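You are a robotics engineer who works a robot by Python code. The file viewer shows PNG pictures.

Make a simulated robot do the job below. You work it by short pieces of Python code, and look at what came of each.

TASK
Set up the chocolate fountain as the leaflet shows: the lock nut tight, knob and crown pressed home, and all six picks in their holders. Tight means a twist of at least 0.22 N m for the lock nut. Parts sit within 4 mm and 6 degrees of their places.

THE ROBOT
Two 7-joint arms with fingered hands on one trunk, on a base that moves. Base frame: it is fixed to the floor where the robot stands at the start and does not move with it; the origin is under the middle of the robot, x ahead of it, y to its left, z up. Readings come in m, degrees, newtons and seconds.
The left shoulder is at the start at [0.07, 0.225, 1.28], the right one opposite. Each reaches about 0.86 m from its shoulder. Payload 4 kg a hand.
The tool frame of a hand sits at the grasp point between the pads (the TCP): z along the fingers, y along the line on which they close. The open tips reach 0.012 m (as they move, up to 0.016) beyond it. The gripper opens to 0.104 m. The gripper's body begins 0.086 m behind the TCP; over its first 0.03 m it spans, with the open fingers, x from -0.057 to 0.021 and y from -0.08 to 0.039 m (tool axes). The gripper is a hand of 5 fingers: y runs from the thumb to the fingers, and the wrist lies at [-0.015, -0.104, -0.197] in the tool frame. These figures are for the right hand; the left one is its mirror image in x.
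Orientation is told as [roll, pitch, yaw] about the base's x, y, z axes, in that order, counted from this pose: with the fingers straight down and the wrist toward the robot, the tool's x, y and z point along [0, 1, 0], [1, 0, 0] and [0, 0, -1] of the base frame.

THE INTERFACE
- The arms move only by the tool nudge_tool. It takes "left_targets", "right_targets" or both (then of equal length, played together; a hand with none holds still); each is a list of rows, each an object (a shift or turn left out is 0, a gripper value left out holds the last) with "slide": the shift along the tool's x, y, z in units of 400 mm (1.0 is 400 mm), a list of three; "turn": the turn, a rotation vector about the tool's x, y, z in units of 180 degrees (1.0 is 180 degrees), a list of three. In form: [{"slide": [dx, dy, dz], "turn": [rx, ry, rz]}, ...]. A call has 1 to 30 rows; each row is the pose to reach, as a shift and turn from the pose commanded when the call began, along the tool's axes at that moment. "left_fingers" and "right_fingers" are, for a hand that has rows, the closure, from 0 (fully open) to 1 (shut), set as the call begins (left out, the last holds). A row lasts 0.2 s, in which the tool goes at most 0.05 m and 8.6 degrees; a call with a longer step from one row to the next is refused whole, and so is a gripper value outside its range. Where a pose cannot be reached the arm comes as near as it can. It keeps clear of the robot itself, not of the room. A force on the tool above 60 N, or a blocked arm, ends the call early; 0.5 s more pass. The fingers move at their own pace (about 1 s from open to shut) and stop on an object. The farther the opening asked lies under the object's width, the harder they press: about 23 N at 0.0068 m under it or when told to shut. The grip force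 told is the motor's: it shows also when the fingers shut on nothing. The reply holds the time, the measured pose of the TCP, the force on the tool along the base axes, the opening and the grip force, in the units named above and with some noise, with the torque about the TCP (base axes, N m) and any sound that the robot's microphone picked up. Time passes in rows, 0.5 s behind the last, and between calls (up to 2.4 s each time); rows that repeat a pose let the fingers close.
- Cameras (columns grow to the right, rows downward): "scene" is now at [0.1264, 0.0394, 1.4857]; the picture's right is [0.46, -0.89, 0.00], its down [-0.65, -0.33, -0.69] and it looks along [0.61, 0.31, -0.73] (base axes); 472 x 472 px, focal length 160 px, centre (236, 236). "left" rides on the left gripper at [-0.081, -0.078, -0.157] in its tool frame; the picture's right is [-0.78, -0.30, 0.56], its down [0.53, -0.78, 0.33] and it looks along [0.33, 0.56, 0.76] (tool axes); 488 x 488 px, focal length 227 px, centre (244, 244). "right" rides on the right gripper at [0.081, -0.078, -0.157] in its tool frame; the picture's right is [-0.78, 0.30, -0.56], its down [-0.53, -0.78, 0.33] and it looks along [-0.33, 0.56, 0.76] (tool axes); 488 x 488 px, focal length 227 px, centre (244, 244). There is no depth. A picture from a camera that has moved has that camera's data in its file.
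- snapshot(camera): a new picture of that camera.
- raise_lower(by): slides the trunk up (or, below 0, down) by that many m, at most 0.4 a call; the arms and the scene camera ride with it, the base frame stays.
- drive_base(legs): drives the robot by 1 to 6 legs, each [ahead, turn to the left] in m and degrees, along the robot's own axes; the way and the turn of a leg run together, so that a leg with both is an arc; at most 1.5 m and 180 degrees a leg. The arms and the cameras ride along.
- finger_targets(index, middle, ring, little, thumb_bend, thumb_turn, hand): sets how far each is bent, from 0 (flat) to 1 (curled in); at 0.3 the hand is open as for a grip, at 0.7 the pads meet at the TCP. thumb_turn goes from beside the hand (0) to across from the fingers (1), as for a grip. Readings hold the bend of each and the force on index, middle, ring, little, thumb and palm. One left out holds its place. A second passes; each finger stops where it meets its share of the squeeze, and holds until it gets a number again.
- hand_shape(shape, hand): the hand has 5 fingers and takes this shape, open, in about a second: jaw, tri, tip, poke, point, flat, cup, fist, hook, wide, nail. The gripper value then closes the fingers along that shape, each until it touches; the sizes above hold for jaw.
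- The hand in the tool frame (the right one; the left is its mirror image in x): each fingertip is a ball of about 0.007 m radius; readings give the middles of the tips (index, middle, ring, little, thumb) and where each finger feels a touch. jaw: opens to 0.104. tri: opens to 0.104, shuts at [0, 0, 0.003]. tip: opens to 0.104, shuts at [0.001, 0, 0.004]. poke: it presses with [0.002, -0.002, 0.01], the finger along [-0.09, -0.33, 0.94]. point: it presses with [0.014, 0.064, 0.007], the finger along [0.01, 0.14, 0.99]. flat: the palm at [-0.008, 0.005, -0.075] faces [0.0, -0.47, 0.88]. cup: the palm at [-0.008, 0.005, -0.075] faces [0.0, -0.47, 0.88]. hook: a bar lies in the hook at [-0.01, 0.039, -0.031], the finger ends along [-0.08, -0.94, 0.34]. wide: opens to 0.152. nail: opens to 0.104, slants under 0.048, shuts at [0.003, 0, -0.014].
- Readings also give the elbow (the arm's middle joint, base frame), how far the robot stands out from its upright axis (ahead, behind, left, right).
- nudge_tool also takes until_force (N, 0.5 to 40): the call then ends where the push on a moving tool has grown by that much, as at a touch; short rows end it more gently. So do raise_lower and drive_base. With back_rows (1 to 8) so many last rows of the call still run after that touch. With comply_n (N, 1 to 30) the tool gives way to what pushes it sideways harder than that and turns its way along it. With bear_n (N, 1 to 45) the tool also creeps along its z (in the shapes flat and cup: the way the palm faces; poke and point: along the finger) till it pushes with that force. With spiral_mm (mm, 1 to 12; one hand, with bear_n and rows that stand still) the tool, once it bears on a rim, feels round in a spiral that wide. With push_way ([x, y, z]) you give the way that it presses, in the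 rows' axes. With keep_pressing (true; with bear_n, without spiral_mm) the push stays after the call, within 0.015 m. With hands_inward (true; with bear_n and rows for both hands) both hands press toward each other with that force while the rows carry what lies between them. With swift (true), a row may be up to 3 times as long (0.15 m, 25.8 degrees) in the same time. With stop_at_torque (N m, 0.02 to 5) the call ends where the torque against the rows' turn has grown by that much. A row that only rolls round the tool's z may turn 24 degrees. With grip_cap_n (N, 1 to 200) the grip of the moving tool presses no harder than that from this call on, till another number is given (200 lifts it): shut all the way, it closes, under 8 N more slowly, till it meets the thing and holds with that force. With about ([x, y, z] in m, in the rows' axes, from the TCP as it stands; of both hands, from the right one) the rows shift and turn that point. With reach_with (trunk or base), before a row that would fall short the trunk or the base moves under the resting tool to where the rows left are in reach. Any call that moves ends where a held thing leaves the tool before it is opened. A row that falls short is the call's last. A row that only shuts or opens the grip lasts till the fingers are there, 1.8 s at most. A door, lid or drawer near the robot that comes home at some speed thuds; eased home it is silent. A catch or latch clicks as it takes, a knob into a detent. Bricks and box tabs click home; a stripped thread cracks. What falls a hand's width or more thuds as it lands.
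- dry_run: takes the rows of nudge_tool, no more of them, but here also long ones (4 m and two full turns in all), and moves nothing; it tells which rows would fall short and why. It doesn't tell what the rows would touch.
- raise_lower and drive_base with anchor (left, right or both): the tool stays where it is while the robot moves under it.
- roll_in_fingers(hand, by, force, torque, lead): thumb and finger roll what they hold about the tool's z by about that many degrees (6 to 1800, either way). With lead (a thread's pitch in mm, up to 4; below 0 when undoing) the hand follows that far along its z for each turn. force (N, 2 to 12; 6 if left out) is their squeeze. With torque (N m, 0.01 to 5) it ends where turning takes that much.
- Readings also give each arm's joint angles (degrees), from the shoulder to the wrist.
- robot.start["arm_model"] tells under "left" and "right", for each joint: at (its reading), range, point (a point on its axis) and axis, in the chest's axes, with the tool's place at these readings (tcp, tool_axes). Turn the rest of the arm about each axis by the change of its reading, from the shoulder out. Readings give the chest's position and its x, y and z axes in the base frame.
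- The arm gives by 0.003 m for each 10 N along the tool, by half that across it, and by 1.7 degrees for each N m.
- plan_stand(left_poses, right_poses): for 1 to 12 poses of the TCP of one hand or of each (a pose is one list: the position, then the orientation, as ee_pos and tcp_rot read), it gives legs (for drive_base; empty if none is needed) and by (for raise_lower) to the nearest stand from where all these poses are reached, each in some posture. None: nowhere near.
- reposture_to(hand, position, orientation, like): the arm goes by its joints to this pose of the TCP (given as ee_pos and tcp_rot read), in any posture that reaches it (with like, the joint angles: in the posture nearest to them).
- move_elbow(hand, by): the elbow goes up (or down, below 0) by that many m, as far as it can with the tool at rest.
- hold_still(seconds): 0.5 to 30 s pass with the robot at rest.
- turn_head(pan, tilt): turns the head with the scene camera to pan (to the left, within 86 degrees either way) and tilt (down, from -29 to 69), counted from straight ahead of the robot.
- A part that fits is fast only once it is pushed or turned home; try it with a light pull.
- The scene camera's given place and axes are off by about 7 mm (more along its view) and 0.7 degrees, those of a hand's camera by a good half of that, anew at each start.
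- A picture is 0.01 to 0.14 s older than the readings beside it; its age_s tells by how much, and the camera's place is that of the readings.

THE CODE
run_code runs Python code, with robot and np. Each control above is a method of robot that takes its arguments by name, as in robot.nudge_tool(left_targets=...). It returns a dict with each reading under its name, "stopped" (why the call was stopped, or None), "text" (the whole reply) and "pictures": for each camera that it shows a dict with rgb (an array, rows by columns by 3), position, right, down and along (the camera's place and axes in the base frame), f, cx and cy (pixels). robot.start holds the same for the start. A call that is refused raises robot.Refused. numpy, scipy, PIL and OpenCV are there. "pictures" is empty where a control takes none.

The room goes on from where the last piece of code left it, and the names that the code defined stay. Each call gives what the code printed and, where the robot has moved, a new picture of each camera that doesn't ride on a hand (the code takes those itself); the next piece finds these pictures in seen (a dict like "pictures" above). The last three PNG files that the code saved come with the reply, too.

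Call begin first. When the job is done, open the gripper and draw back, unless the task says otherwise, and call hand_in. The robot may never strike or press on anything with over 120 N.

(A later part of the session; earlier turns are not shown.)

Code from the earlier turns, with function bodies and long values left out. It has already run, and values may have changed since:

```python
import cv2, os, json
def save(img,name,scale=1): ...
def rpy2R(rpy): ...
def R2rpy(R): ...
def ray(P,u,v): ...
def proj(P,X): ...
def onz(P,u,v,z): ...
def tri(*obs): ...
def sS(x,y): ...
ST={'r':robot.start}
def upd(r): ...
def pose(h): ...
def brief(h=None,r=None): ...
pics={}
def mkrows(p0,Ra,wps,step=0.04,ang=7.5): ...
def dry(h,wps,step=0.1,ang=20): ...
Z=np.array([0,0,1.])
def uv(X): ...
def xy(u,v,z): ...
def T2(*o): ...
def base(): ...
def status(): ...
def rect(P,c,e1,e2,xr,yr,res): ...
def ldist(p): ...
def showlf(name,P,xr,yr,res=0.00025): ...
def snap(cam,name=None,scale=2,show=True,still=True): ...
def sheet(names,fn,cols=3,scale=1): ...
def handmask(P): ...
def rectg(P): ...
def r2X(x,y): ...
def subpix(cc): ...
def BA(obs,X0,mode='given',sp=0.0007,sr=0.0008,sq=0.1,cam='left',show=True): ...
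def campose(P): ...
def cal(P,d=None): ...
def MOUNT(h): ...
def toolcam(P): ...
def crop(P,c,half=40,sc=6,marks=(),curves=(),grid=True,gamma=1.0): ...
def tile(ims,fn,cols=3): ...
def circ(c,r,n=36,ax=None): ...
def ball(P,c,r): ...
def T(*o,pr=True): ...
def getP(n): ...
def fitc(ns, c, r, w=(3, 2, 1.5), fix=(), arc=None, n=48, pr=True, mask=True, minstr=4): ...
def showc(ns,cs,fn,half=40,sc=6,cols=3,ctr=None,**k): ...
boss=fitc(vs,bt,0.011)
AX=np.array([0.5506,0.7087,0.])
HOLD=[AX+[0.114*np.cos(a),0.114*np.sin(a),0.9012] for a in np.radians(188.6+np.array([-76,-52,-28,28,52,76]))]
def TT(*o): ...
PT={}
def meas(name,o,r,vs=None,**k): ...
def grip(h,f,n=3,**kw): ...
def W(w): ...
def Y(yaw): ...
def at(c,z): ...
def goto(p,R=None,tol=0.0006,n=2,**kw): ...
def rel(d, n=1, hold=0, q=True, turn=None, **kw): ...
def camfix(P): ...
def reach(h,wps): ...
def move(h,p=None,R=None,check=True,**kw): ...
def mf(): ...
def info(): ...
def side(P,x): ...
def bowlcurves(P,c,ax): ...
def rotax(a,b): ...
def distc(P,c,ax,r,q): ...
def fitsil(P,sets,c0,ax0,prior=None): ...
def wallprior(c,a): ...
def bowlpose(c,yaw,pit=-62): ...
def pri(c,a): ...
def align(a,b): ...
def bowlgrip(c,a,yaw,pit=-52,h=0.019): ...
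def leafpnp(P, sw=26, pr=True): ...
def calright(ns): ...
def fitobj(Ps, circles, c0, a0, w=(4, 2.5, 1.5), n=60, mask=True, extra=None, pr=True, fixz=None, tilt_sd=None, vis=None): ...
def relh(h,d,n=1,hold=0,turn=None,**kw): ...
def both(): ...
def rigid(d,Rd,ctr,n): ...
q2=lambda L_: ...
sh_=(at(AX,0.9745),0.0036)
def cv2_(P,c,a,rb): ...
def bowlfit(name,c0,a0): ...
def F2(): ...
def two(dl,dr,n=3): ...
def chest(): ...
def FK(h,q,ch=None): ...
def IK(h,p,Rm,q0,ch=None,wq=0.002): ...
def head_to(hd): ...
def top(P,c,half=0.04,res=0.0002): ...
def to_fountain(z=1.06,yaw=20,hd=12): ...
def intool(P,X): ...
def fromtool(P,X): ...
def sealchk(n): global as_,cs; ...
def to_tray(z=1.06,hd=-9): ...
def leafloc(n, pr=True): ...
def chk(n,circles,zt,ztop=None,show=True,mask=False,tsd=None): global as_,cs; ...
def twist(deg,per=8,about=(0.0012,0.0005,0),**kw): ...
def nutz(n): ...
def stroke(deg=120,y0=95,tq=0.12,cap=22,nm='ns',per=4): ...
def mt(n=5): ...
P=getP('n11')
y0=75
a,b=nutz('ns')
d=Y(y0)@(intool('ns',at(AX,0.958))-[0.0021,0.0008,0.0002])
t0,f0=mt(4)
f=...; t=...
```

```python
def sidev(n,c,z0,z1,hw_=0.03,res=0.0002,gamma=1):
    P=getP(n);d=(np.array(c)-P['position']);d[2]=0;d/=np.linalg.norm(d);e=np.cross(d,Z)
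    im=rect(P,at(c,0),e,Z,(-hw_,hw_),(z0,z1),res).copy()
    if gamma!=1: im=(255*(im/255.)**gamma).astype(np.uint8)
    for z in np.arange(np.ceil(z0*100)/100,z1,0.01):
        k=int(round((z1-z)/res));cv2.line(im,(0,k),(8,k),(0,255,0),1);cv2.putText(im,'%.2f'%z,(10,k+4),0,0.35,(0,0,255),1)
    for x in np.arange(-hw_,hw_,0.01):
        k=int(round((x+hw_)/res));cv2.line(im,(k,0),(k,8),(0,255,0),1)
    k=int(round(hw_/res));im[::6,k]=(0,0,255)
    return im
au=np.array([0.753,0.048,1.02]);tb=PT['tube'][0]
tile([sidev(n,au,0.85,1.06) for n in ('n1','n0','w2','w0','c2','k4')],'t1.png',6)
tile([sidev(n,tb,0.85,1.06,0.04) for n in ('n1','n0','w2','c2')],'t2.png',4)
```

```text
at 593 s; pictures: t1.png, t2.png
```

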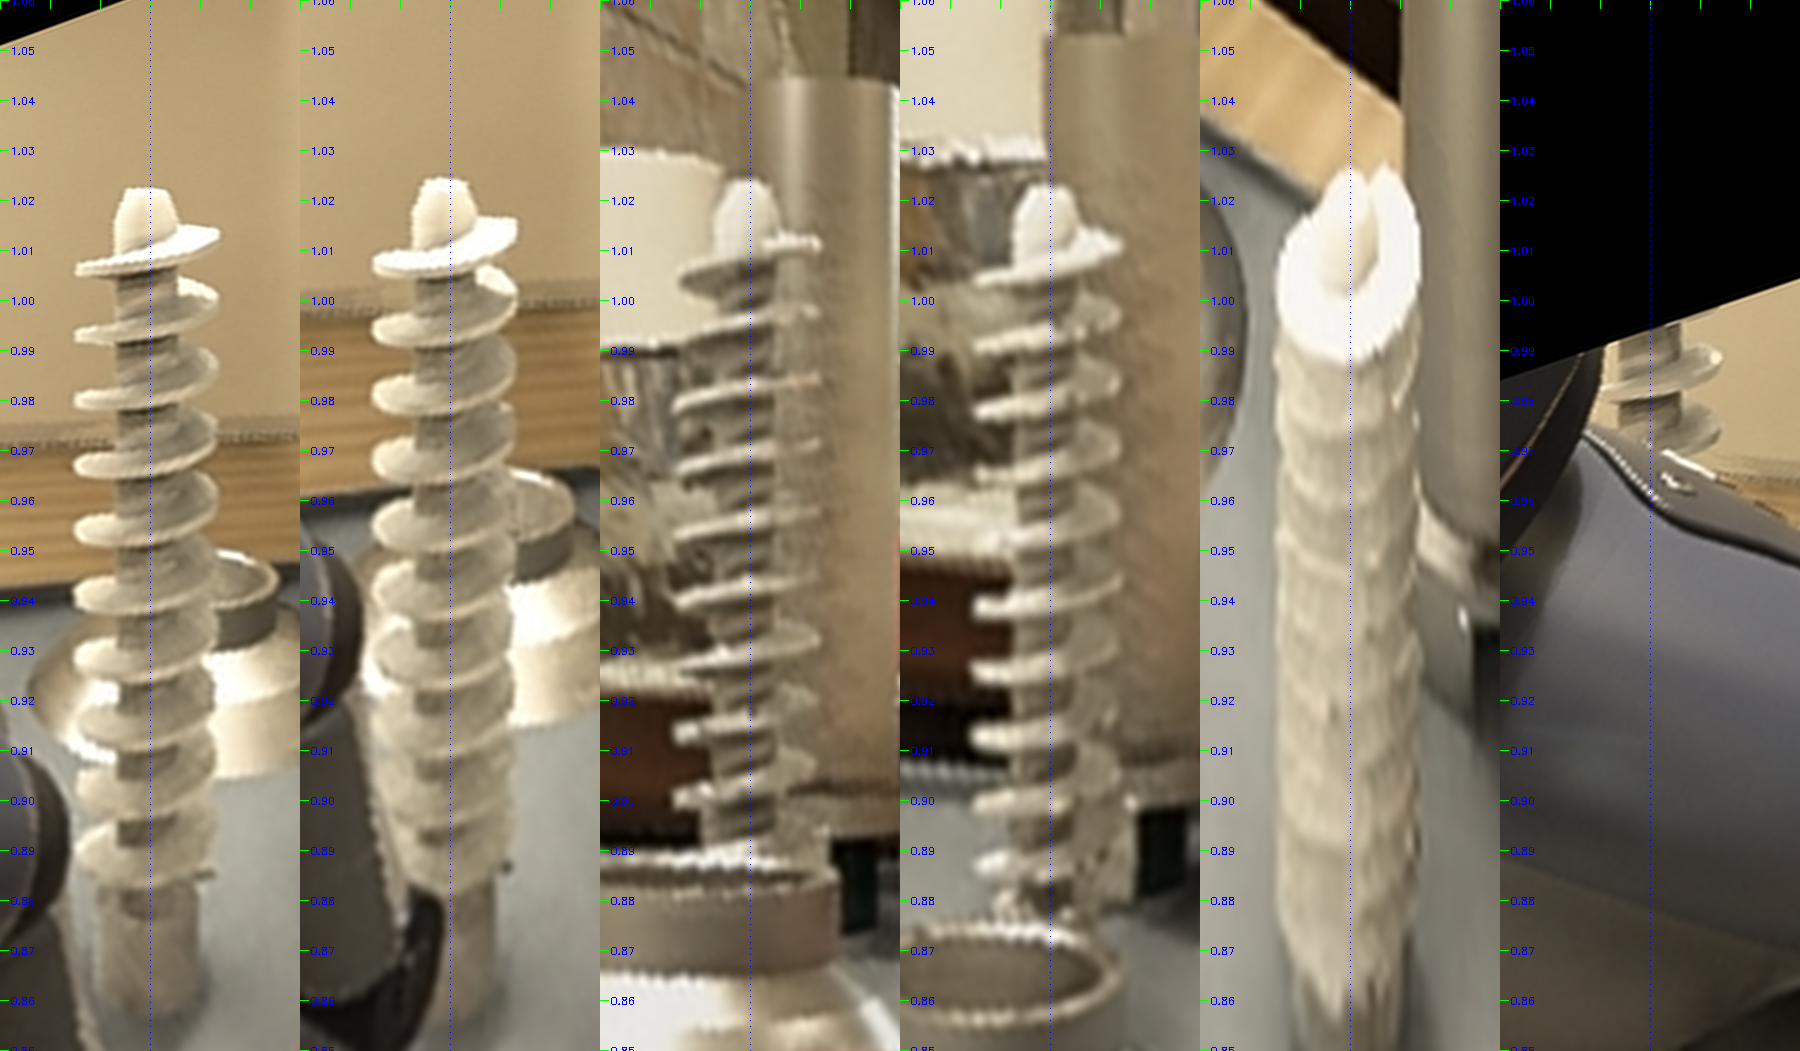

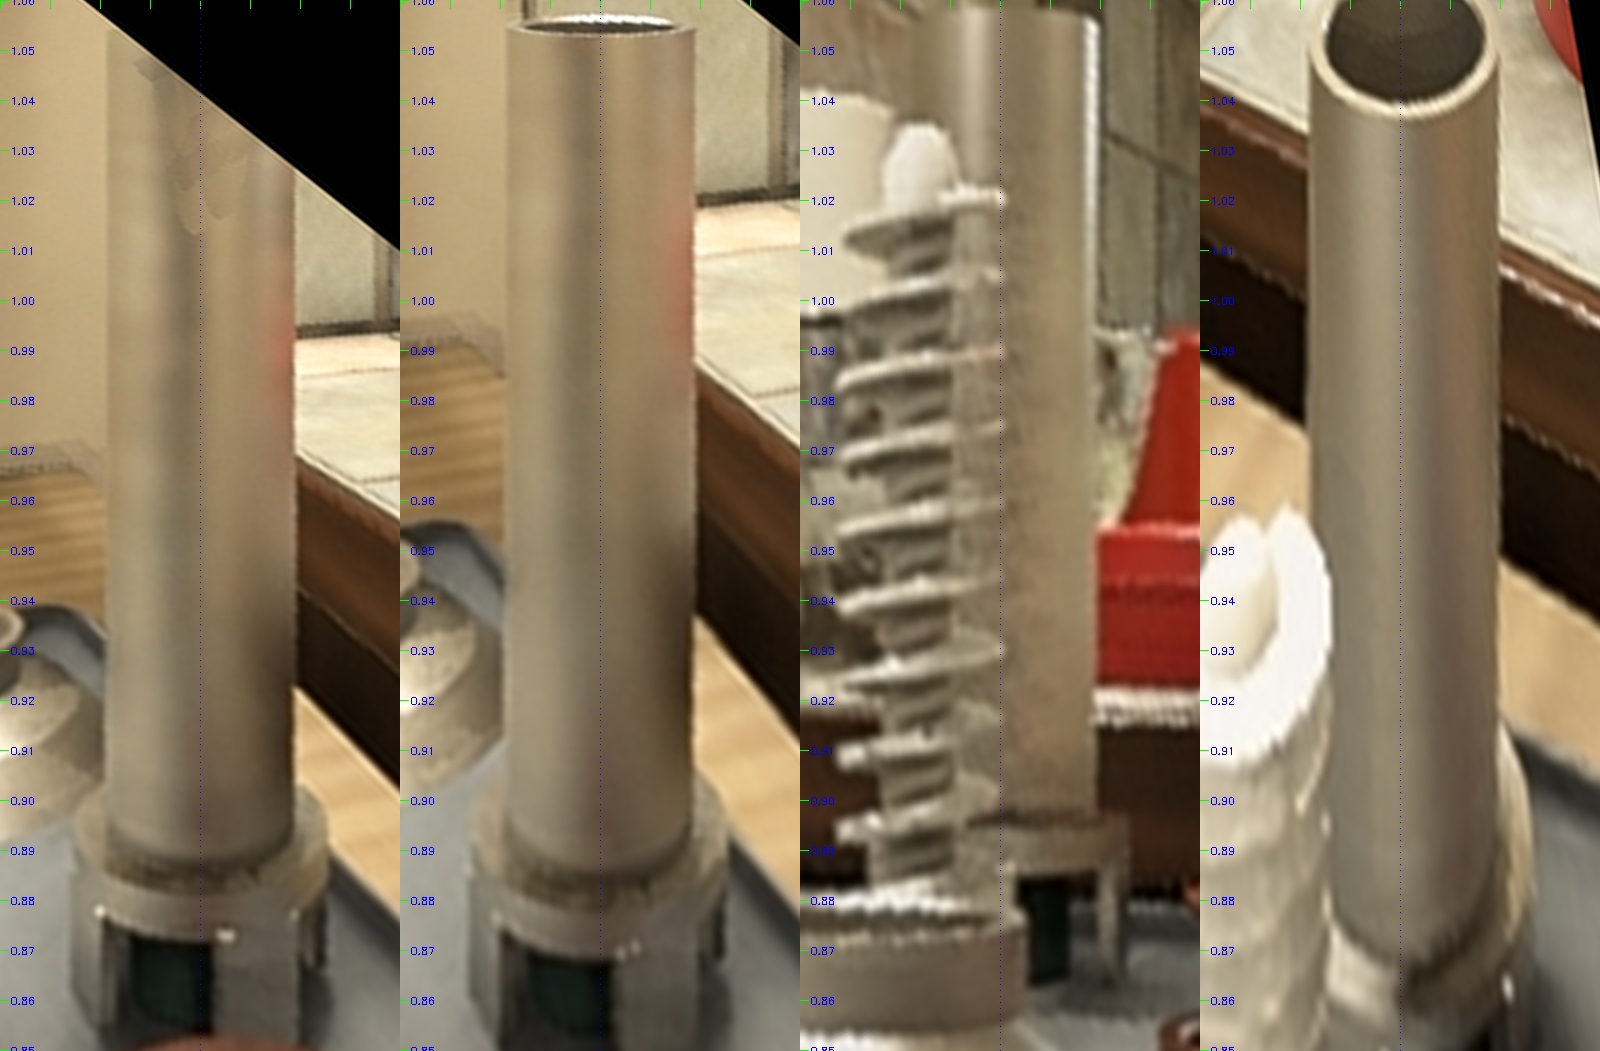

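```python
au=np.array([0.753,0.049,1.0225]);yaw=-5
to_tray(1.10)
print(reach('left',[(at(au,1.10),Y(yaw)),(at(au,0.995),Y(yaw))]))
move('left',at(au,1.10),Y(yaw),f=W(0.048),q=True)
goto(at(au,1.05)-Y(yaw)@[0.0022,0.001,0],Y(yaw));snap('left','u0');status()
P=cal('u0');save(crop(P,(290,295),60,7,curves=[proj(P,circ(at(au,z),r)) for z,r in [(1.0225,0.004),(1.008,0.0143),(0.8635,0.010)]]),'t1.png')
```

```text
(True, 'every row is in reach')
base uv [0.1698 0.1185] head -8.4 chest z 1.3003 stop None
  left uv [ 0.7468 -0.1028  1.0498] rot [0.0, 0.0, -4.7] elbow [0.5942 0.2259 1.1449] q [60.2, 7.5, -57.7, 84.7, 22.1, -93.3, 58.4]
  right uv [ 0.2713 -0.4033  1.2233] rot [-0.4, -0.1, -21.2] elbow [-0.1228 -0.2719  1.3923] q [69.4, 136.4, -52.8, 137.9, 102.3, -58.8, 23.4]
at 603 s; pictures: scene, u0.png, t1.png
```

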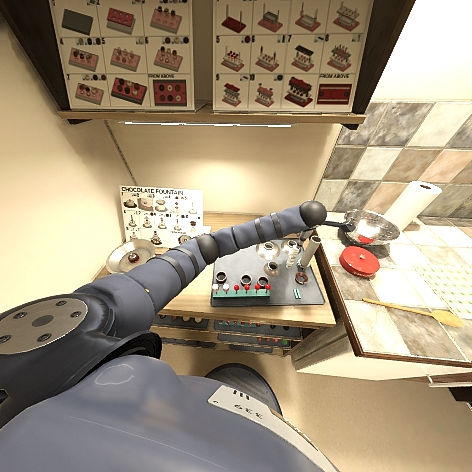

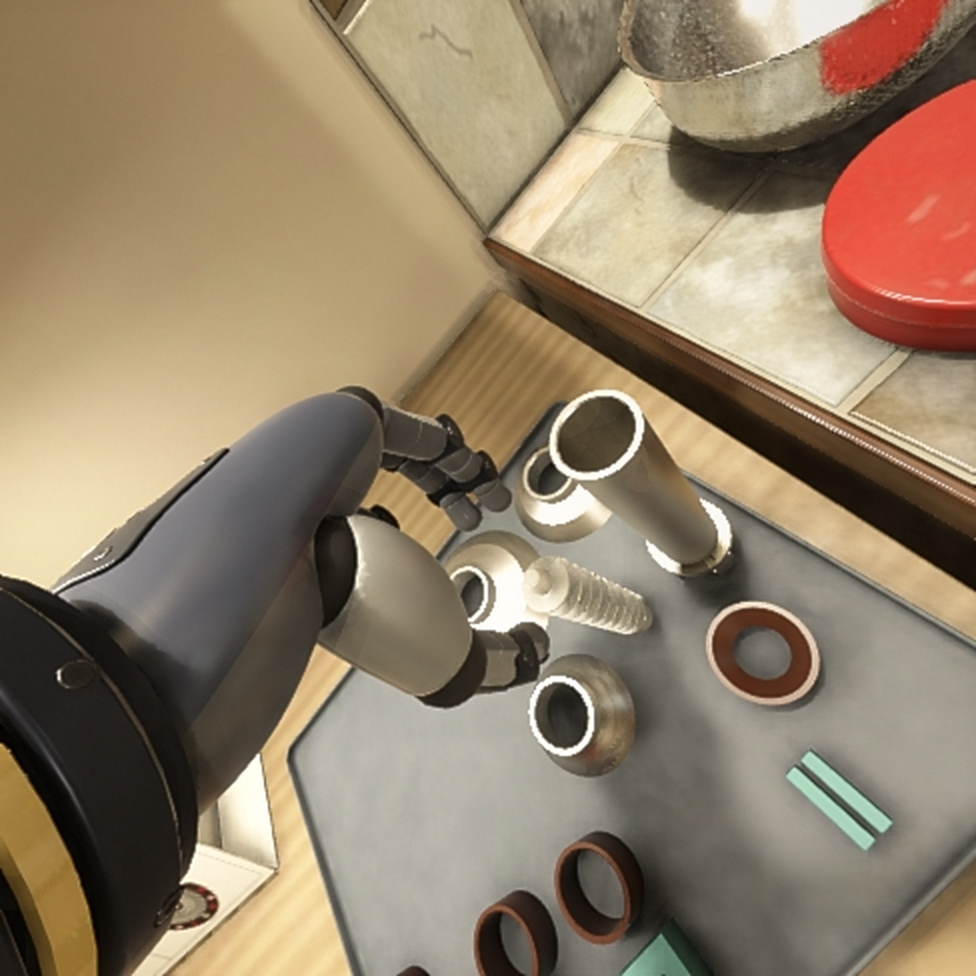

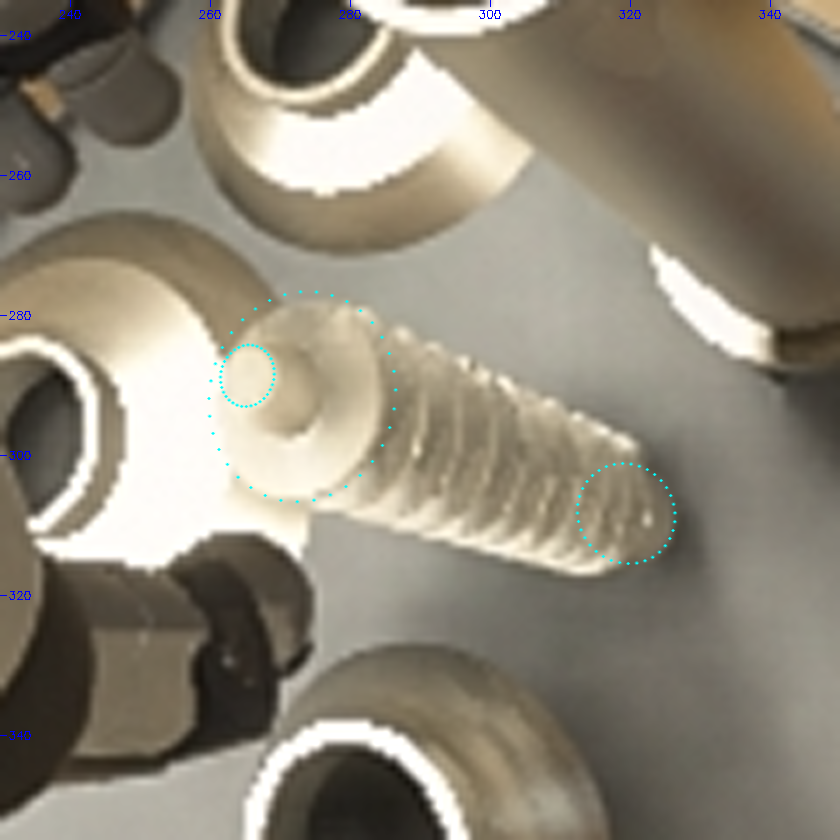

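```python
TUBE=[(0.019,0),(0.0162,0)]
tb,_=fitobj(['u0','c2','c3','c4','c5','n0'],TUBE,at(tb,1.054),Z,tilt_sd=0.1,w=(2.5,1.5))
r=rel([0,0,-0.052],11,until_force=2);info()
snap('left','u1',show=False)
tp1,_=fitc(['u1'],au,0.0038,fix=(2,3),mask=False,w=(3,2,1.2),n=24)
ct=intool('u1',at(au,0.9945));print(ct,intool('u1',at(tp1,0.9945)))
d=Y(yaw)@(ct-[0.002,0.001,0.0035]);d[2]=0;rel(d,1)
snap('left','u2',show=False);print(intool('u2',at(au,0.9945)))
def showau(n,ctop,ax,fn='t1.png',P=None,extra=()):
    P=P or toolcam(pics[n])
    return crop(P,(270,287),55,7,curves=[proj(P,circ(ctop+s*ax,r,30,ax)) for s,r in [(0,0.004),(0.159,0.010),(0.139,0.0143)]]+list(extra))
at0=intool('u2',au);ax0=(intool('u2',au-Z)-at0)
grip('left',1.0,10,grip_cap_n=6);info()
snap('left','u3',show=False)
tile([showau('u2',at0,ax0),showau('u3',at0,ax0)],'t1.png',2)
```

```text
c [ 0.7723 -0.0132  1.0541] a [ 0.0033 -0.0018  1.    ] n 566 med 0.29
[]
left t 605.2 p [0.752, 0.0472, 0.9986] rot [0.0, 0.0, -4.7] F [1.2, 0.3, 0.6] T [0.0, -0.02, -0.03] w 0.0479 g 0.0 ff [0.0, 0.0, 0.0, 0.0, 0.0, 0.1] stop None
   touch None meanF None
c [0.7522 0.049  1.0225] uv [ 0.7469 -0.102 ] r 0.0038 n 24 med 0.07
[0.0014 0.0009 0.004 ] [0.0013 0.0001 0.004 ]
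[0.0014 0.0001 0.005 ]
[]
left t 609.9 p [0.7523, 0.0481, 0.9999] rot [0.0, 0.0, -4.7] F [0.5, 0.2, 0.4] T [0.01, -0.02, -0.01] w 0.0214 g 6.3 ff [2.8, 2.9, 0.1, 0.1, 5.3, 0.0] stop None
   touch [[-0.0062, 0.0116, 0.004], [0.007, 0.012, 0.0041], None, None, [-0.0002, -0.0153, 0.0028]] meanF [0.14, 0.05, 0.17]
at 610 s; pictures: scene, t1.png
```

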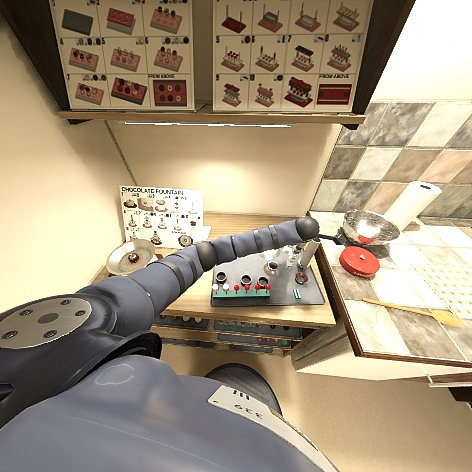

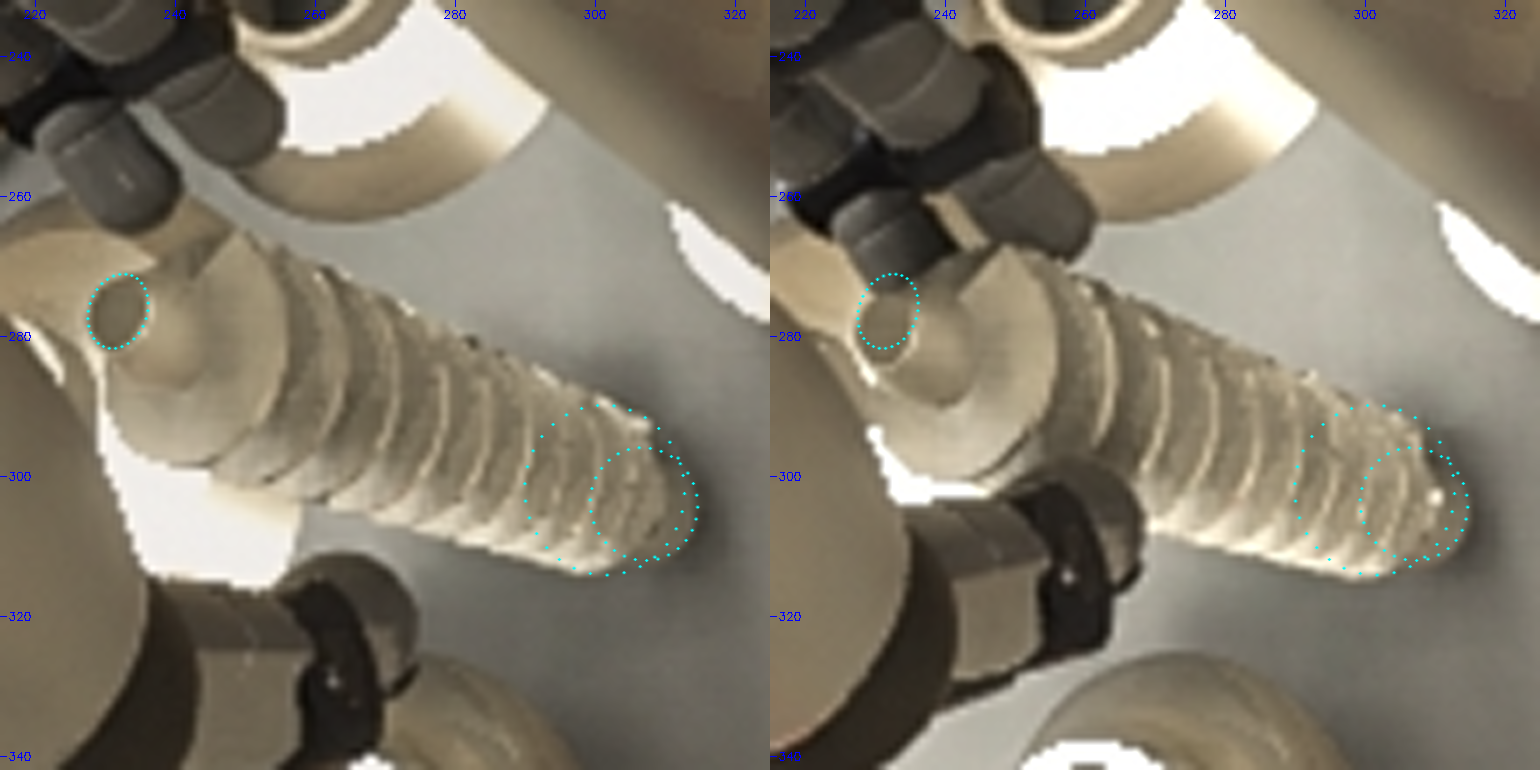

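```python
grip('left',1.0,5,grip_cap_n=14)
rel([0,0,0.03],10);info();snap('left','u4',show=False)
rel([0,0,0.09],6);info();snap('left','u5')
tile([showau('u4',at0,ax0),showau('u5',at0,ax0)],'t1.png',2)
```

```text
[]
left t 613.8 p [0.7524, 0.0463, 1.0296] rot [0.0, 0.0, -4.7] F [-0.2, -0.3, -0.4] T [-0.03, -0.01, -0.03] w 0.0191 g 13.7 ff [7.4, 7.5, 0.0, 0.0, 13.9, 0.0] stop None
   touch [[-0.0069, 0.0109, 0.004], [0.0072, 0.0125, 0.0039], None, None, [-0.0002, -0.0153, 0.003]] meanF None
[]
left t 616.0 p [0.7523, 0.047, 1.1195] rot [0.0, 0.0, -4.7] F [-0.6, -0.7, -0.1] T [0.02, 0.03, 0.01] w 0.0191 g 13.8 ff [7.6, 7.5, 0.0, 0.0, 13.9, 0.0] stop None
   touch [[-0.0071, 0.0113, 0.0039], [0.0069, 0.0119, 0.0039], None, None, [-0.0006, -0.0153, 0.0032]] meanF None
at 616 s; pictures: scene, u5.png, t1.png
```

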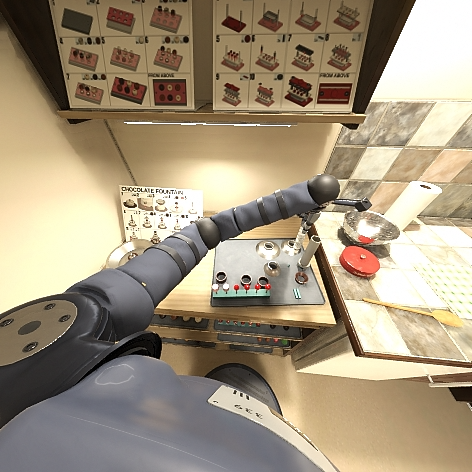

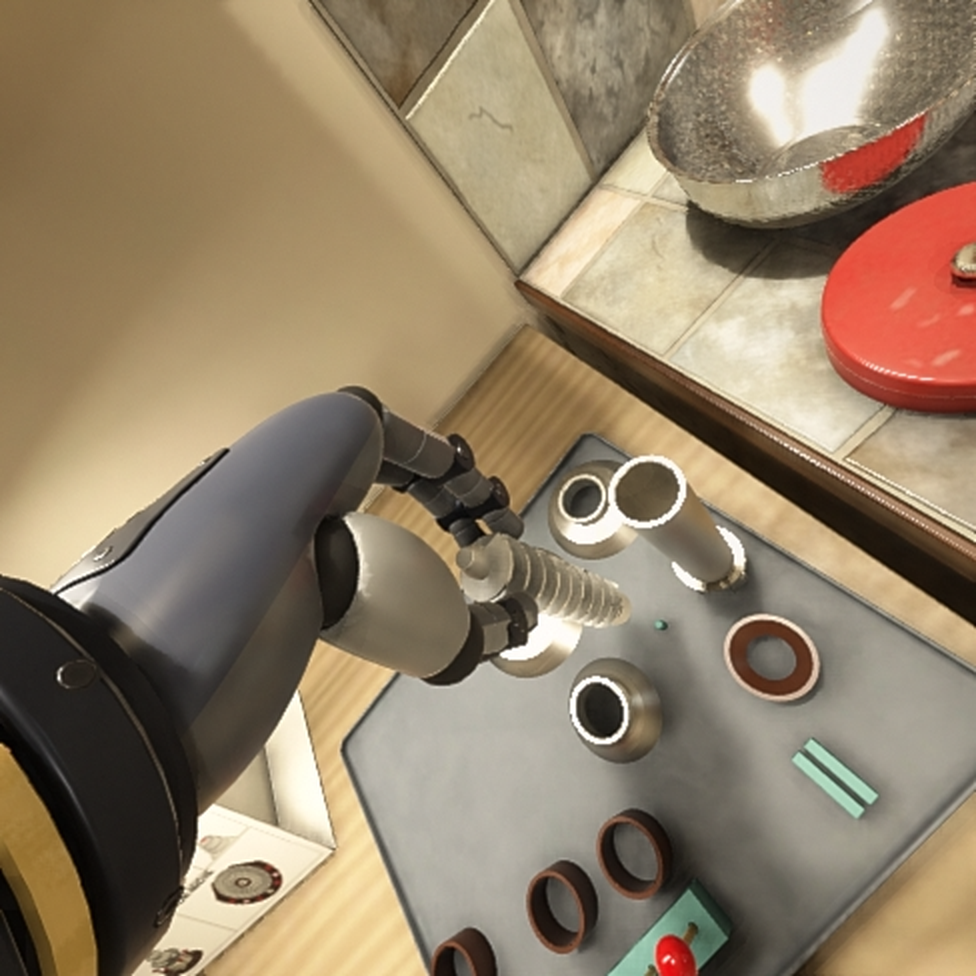

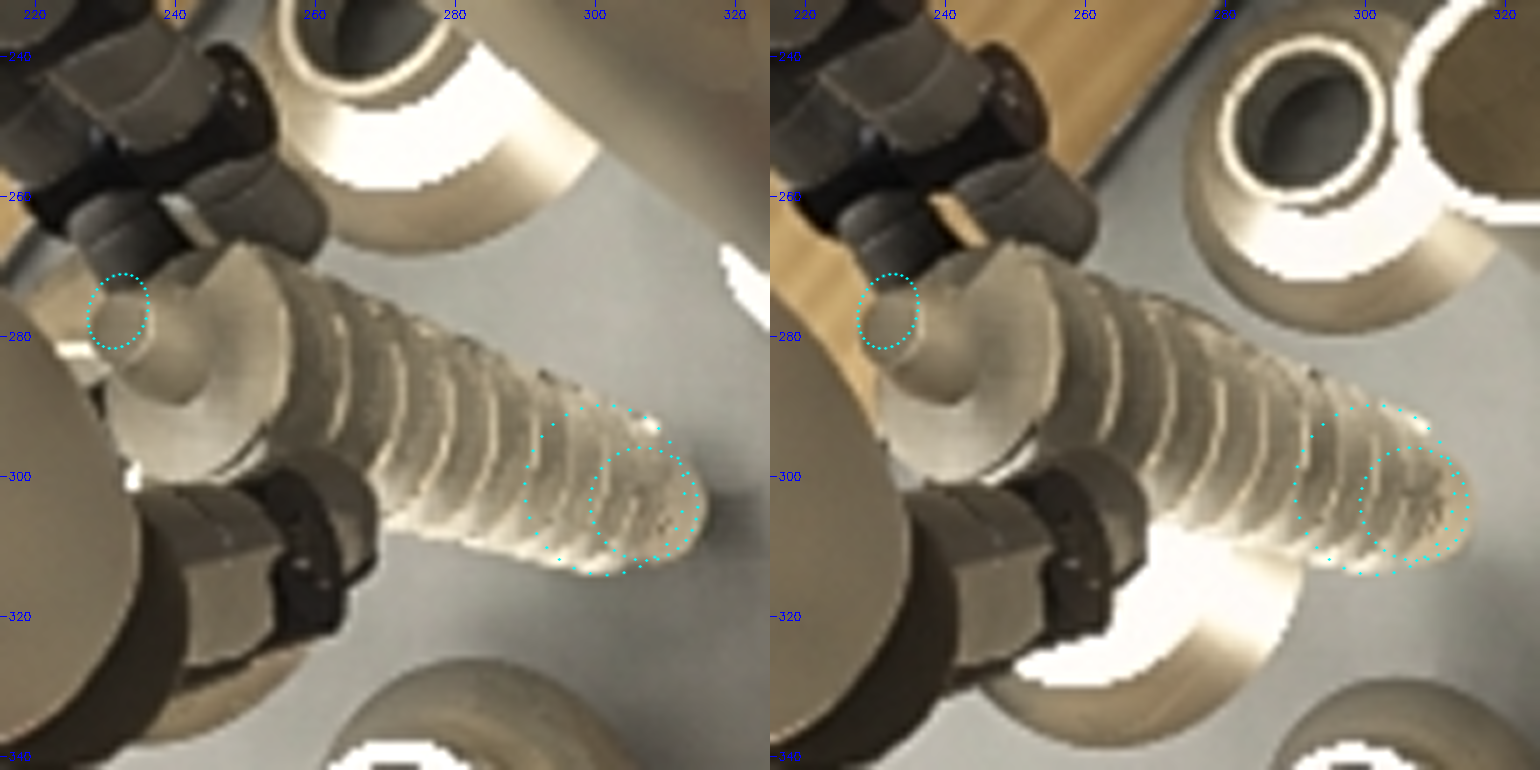

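```python
rel([0,0,0.04],2)
move('left',xy(0.72,0.10,1.16),Y(-5),q=True,step=0.02)
head_to(12)
yaw=20
move('left',at(AX,1.16)-Y(yaw)@[0.001,0.0,0],Y(yaw),q=True,step=0.02,ang=4);status()
snap('left','u6',show=False);leafloc('u6')
hb0=at0+0.159*ax0;print(hb0)
move('left',at(AX,1.122)-Y(yaw)@[0.0,0.0,0],Y(yaw),q=True,step=0.008)
snap('left','u7');leafloc('u7')
def axcurves(n): 
    P=getP(n);return [proj(P,circ(*boss)),proj(P,circ(*sh_,16)),proj(P,circ(at(AX,0.958),0.0192))]
tile([crop(toolcam(pics[n]),(308,305),25,14,curves=[proj(toolcam(pics[n]),circ(hb0,0.010,20))]+axcurves(n),gamma=0.8) for n in ('u6','u7')],'t1.png',2)
```

```text
base uv [0.1647 0.1165] head 11.4 chest z 1.2988 stop None
  left uv [0.6823 0.5851 1.1596] rot [0.0, 0.0, 19.8] elbow [0.2859 0.6691 1.2849] q [56.0, 84.0, -43.1, 105.2, 72.5, -70.8, 29.1]
  right uv [ 0.4441 -0.3374  1.2244] rot [-0.4, -0.3, -1.3] elbow [ 0.0298 -0.3501  1.389 ] q [69.3, 136.4, -52.4, 137.7, 102.7, -59.1, 23.4]
leaf 70 [-0.11  0.02 -0.48]
[0.0015 0.0002 0.136 ]
leaf 82 [-0.52 -0.38  0.35]
at 628 s; pictures: scene, u7.png, t1.png
```

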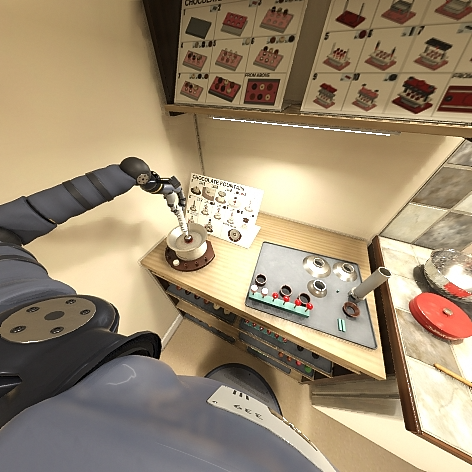

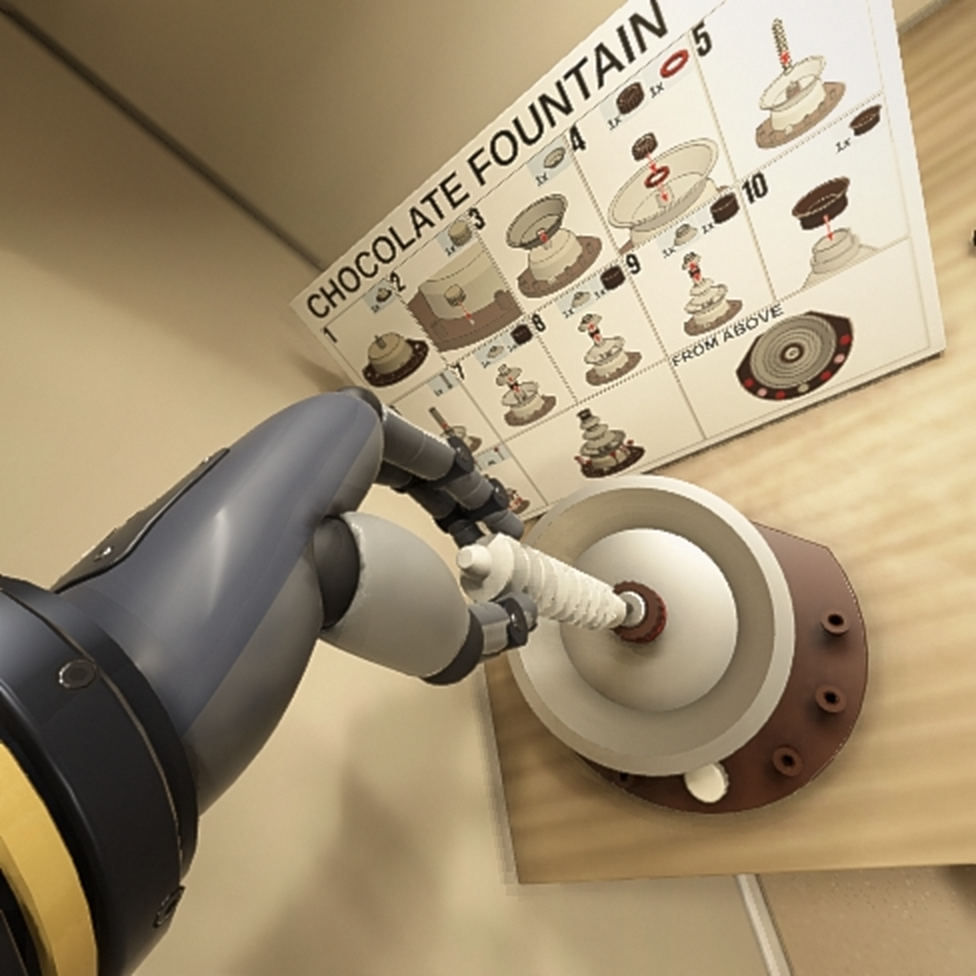

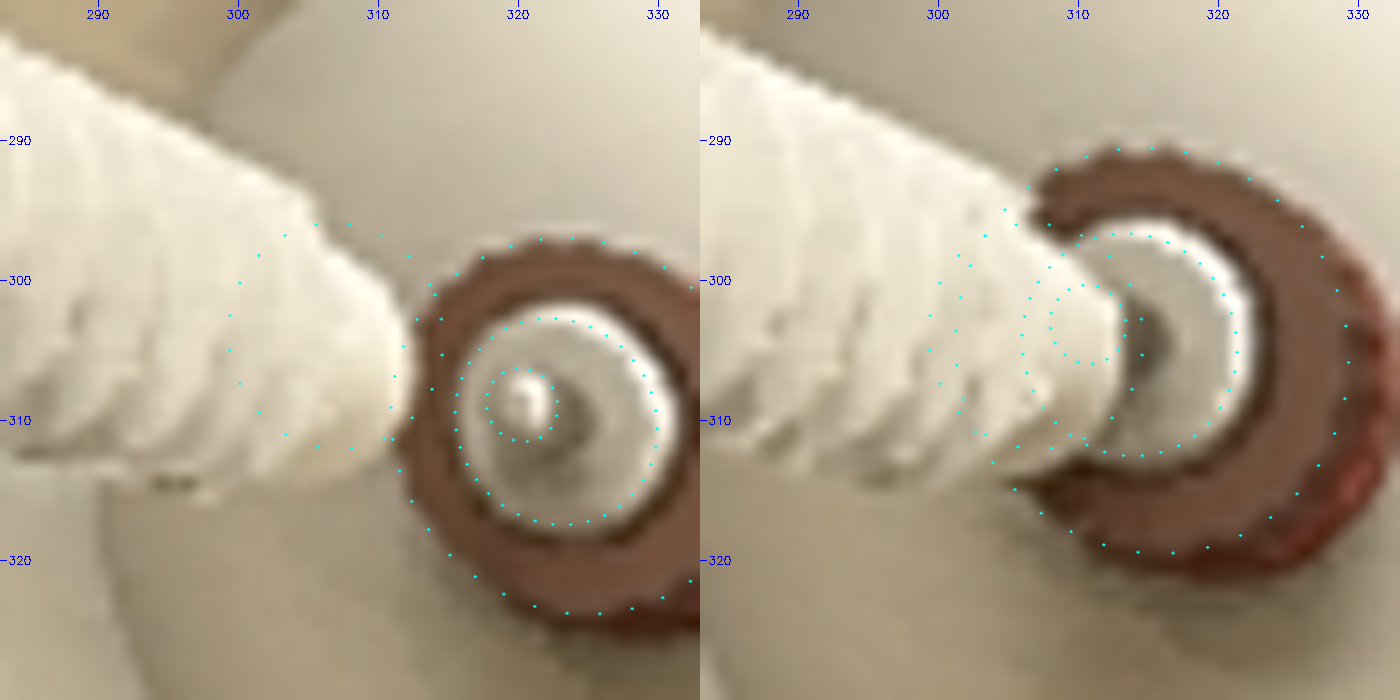

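```python
hb=hb0+[0.004,-0.001,0]
def hubchk(n,take=True):
    global hb
    if take: snap('left',n,show=False)
    leafloc(n,pr=False);Pt=toolcam(pics[n])
    hb,_=fitc([Pt],hb,0.010,fix=(2,3),arc='near',mask=False,w=(2.5,1.5),pr=False)
    X=fromtool(n,hb);print('hub in tool',hb,'hub-AX',((X-AX)[:2]*1000).round(1),'z %.4f'%X[2])
    return X,crop(Pt,(308,305),25,14,curves=[proj(Pt,circ(hb,0.010,20))]+axcurves(n),gamma=0.8)
X,i0=hubchk('u6',False);X,i1=hubchk('u7',False)
rel(at(AX,0.9795)-X,3);X,i2=hubchk('u8')
tile([i0,i1,i2],'t1.png',3)
```

```text
hub in tool [ 0.0052 -0.0009  0.136 ] hub-AX [-1.1  5.3] z 1.0224
hub in tool [ 0.0039 -0.0005  0.136 ] hub-AX [-3.6  3.7] z 0.9849
hub in tool [ 0.004  -0.0003  0.136 ] hub-AX [1.3 0.4] z 0.9805
at 629 s; pictures: scene
```

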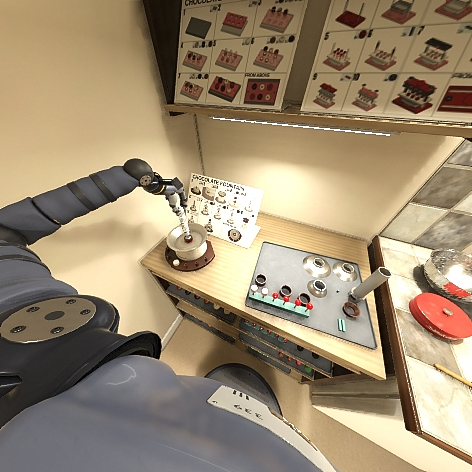

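```python
rel(at(AX,0.978)-X,2);X,i3=hubchk('u9')
tile([i2,i3],'t2.png',2)
```

```text
hub in tool [ 0.0039 -0.0002  0.136 ] hub-AX [ 0.2 -0.4] z 0.9771
at 630 s; pictures: scene, t2.png
```

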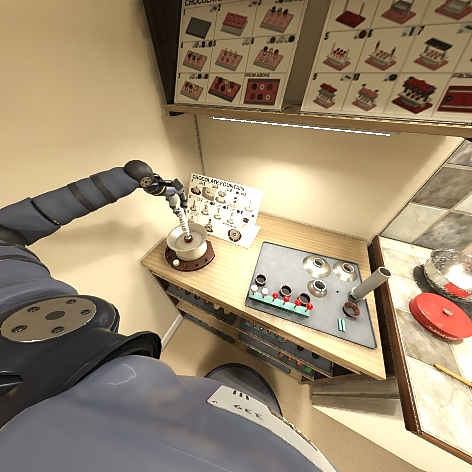

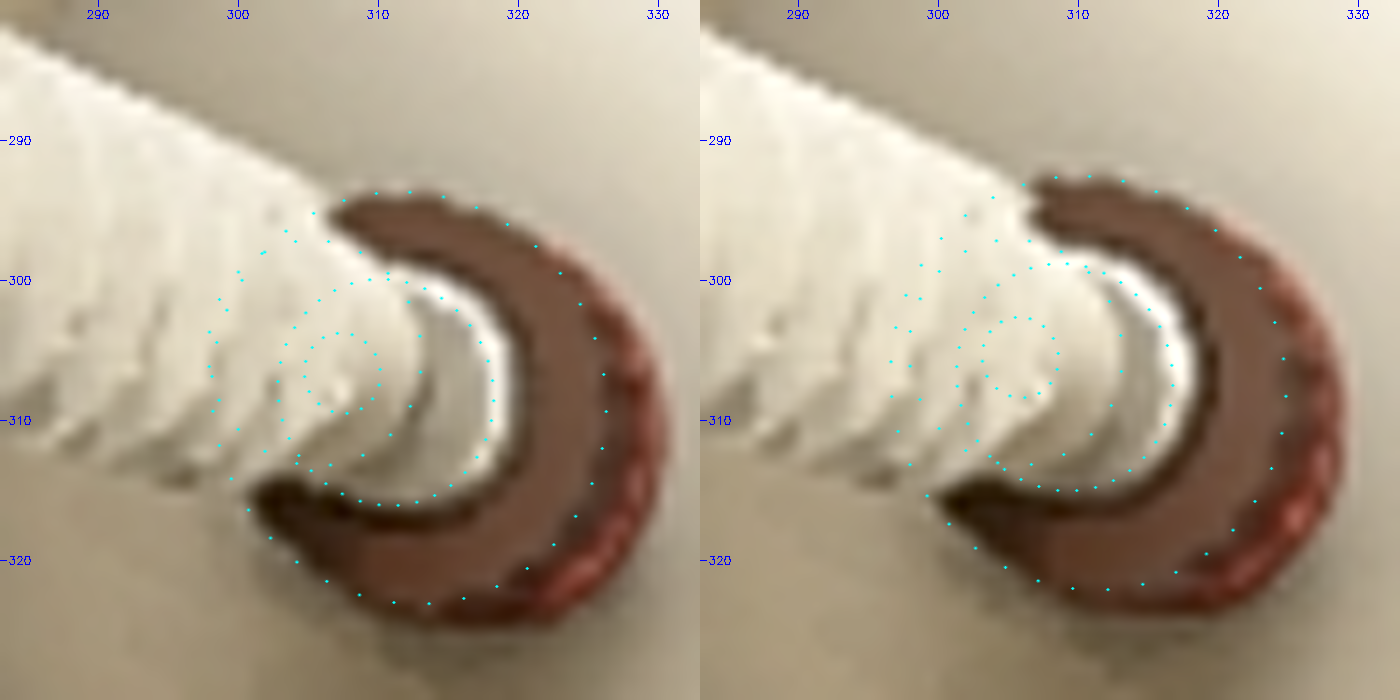

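```python
r=rel([0,0,-0.008],8,until_force=2);info();X,i0=hubchk('u10')
if not r['stopped']:
    r=rel([-(X-AX)[0]*0.5,-(X-AX)[1]*0.5,-0.011],11,until_force=2.5);info();X,i1=hubchk('u11')
else: i1=i0
info();tile([i0,i1],'t2.png',2)
```

```text
[]
left t 632.2 p [0.5525, 0.7022, 1.1056] rot [0.0, -0.1, 20.3] F [0.2, 0.3, -1.4] T [0.01, -0.01, 0.0] w 0.0175 g 14.0 ff [8.1, 7.5, 0.1, 0.1, 13.7, 0.0] stop None
   touch [[-0.0059, 0.0109, 0.0036], [0.0069, 0.0121, 0.0037], None, None, [0.0001, -0.0152, 0.0037]] meanF None
hub in tool [ 0.002  -0.0028  0.136 ] hub-AX [-1.4 -4.2] z 0.9694
["stopped in row 11 (left hand): the force on the tool changed by as much as was asked; the commanded pose now lies on the row's line, as far along as the tool got"]
left t 635.4 p [0.5519, 0.7059, 1.0977] rot [0.0, -0.1, 20.3] F [0.0, 0.3, 0.0] T [0.05, 0.04, -0.03] w 0.0175 g 13.7 ff [8.2, 7.5, 0.0, 0.0, 13.7, 0.1] stop stopped in row 11 (left hand): the force on the tool changed by as much as was asked; the commanded pose now lies on the row's line, as far along as the tool got
   touch [[-0.0061, 0.0111, 0.0039], [0.0068, 0.0122, 0.0041], None, None, [-0.0005, -0.0145, 0.0024]] meanF None
hub in tool [ 0.0026 -0.0028  0.136 ] hub-AX [-0.5 -1.6] z 0.9616
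[]
left t 635.9 p [0.5519, 0.706, 1.0977] rot [0.0, -0.1, 20.3] F [0.9, 0.5, 1.2] T [0.03, 0.02, -0.02] w 0.0175 g 14.2 ff [8.2, 7.5, 0.1, 0.0, 13.8, 0.0] stop None
   touch [[-0.0062, 0.0116, 0.0045], [0.0073, 0.012, 0.0039], None, None, [0.0002, -0.0151, 0.0028]] meanF [-0.35, -0.26, 0.9]
at 636 s; pictures: scene, t2.png
```

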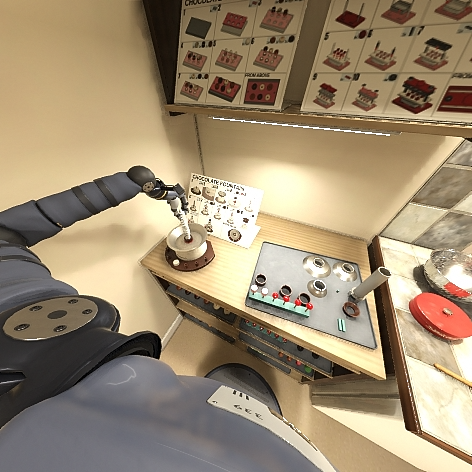

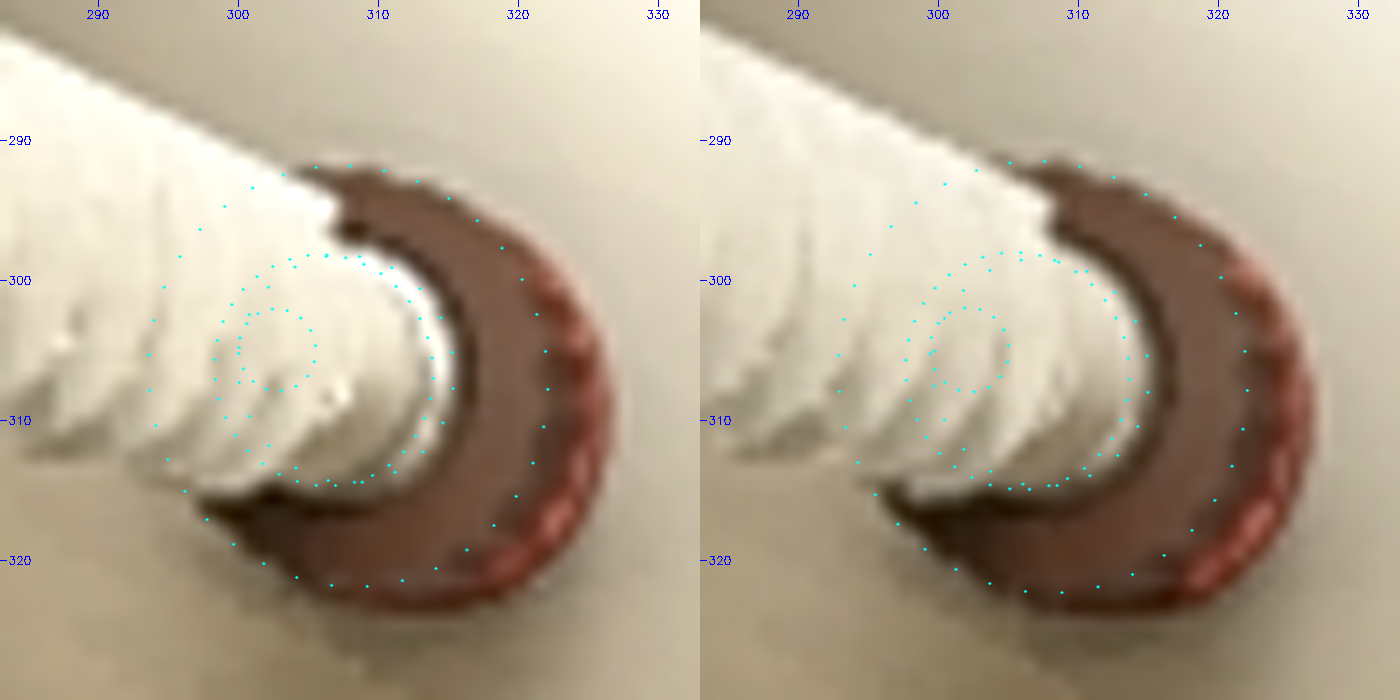

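```python
grip('left',W(0.045),4);info()
rel([0,0,0.06],8);snap('left','u12',show=False);leafloc('u12')
move('left',xy(0.60,0.60,1.16),Y(20),q=True);snap('left','u13');leafloc('u13')
atop=at(AX,0.9615+0.159)
c,r_=fitc(['u12','u13'],atop,0.0038,fix=(3,),mask=False,w=(4,3,1.5),n=24);print((c-atop)*1000)
tile([sidev(n,AX,0.93,1.13) for n in ('u12','u13')],'t1.png',2)
```

```text
[]
left t 637.8 p [0.552, 0.706, 1.0974] rot [0.0, -0.1, 20.3] F [-0.7, 0.8, -0.8] T [-0.04, 0.01, 0.03] w 0.044 g 0.1 ff [0.0, 0.0, 0.0, 0.0, 0.0, 0.0] stop None
   touch None meanF [-0.04, 0.17, 0.08]
leaf 48 [ 0.14 -0.77  0.47]
leaf 97 [-0.31 -0.86 -0.2 ]
c [0.5514 0.7089 1.1197] uv [0.6817 0.5848] r 0.0038 n 43 med 0.44
[ 0.8093  0.2272 -0.8004]
at 642 s; pictures: scene, u13.png, t1.png
```

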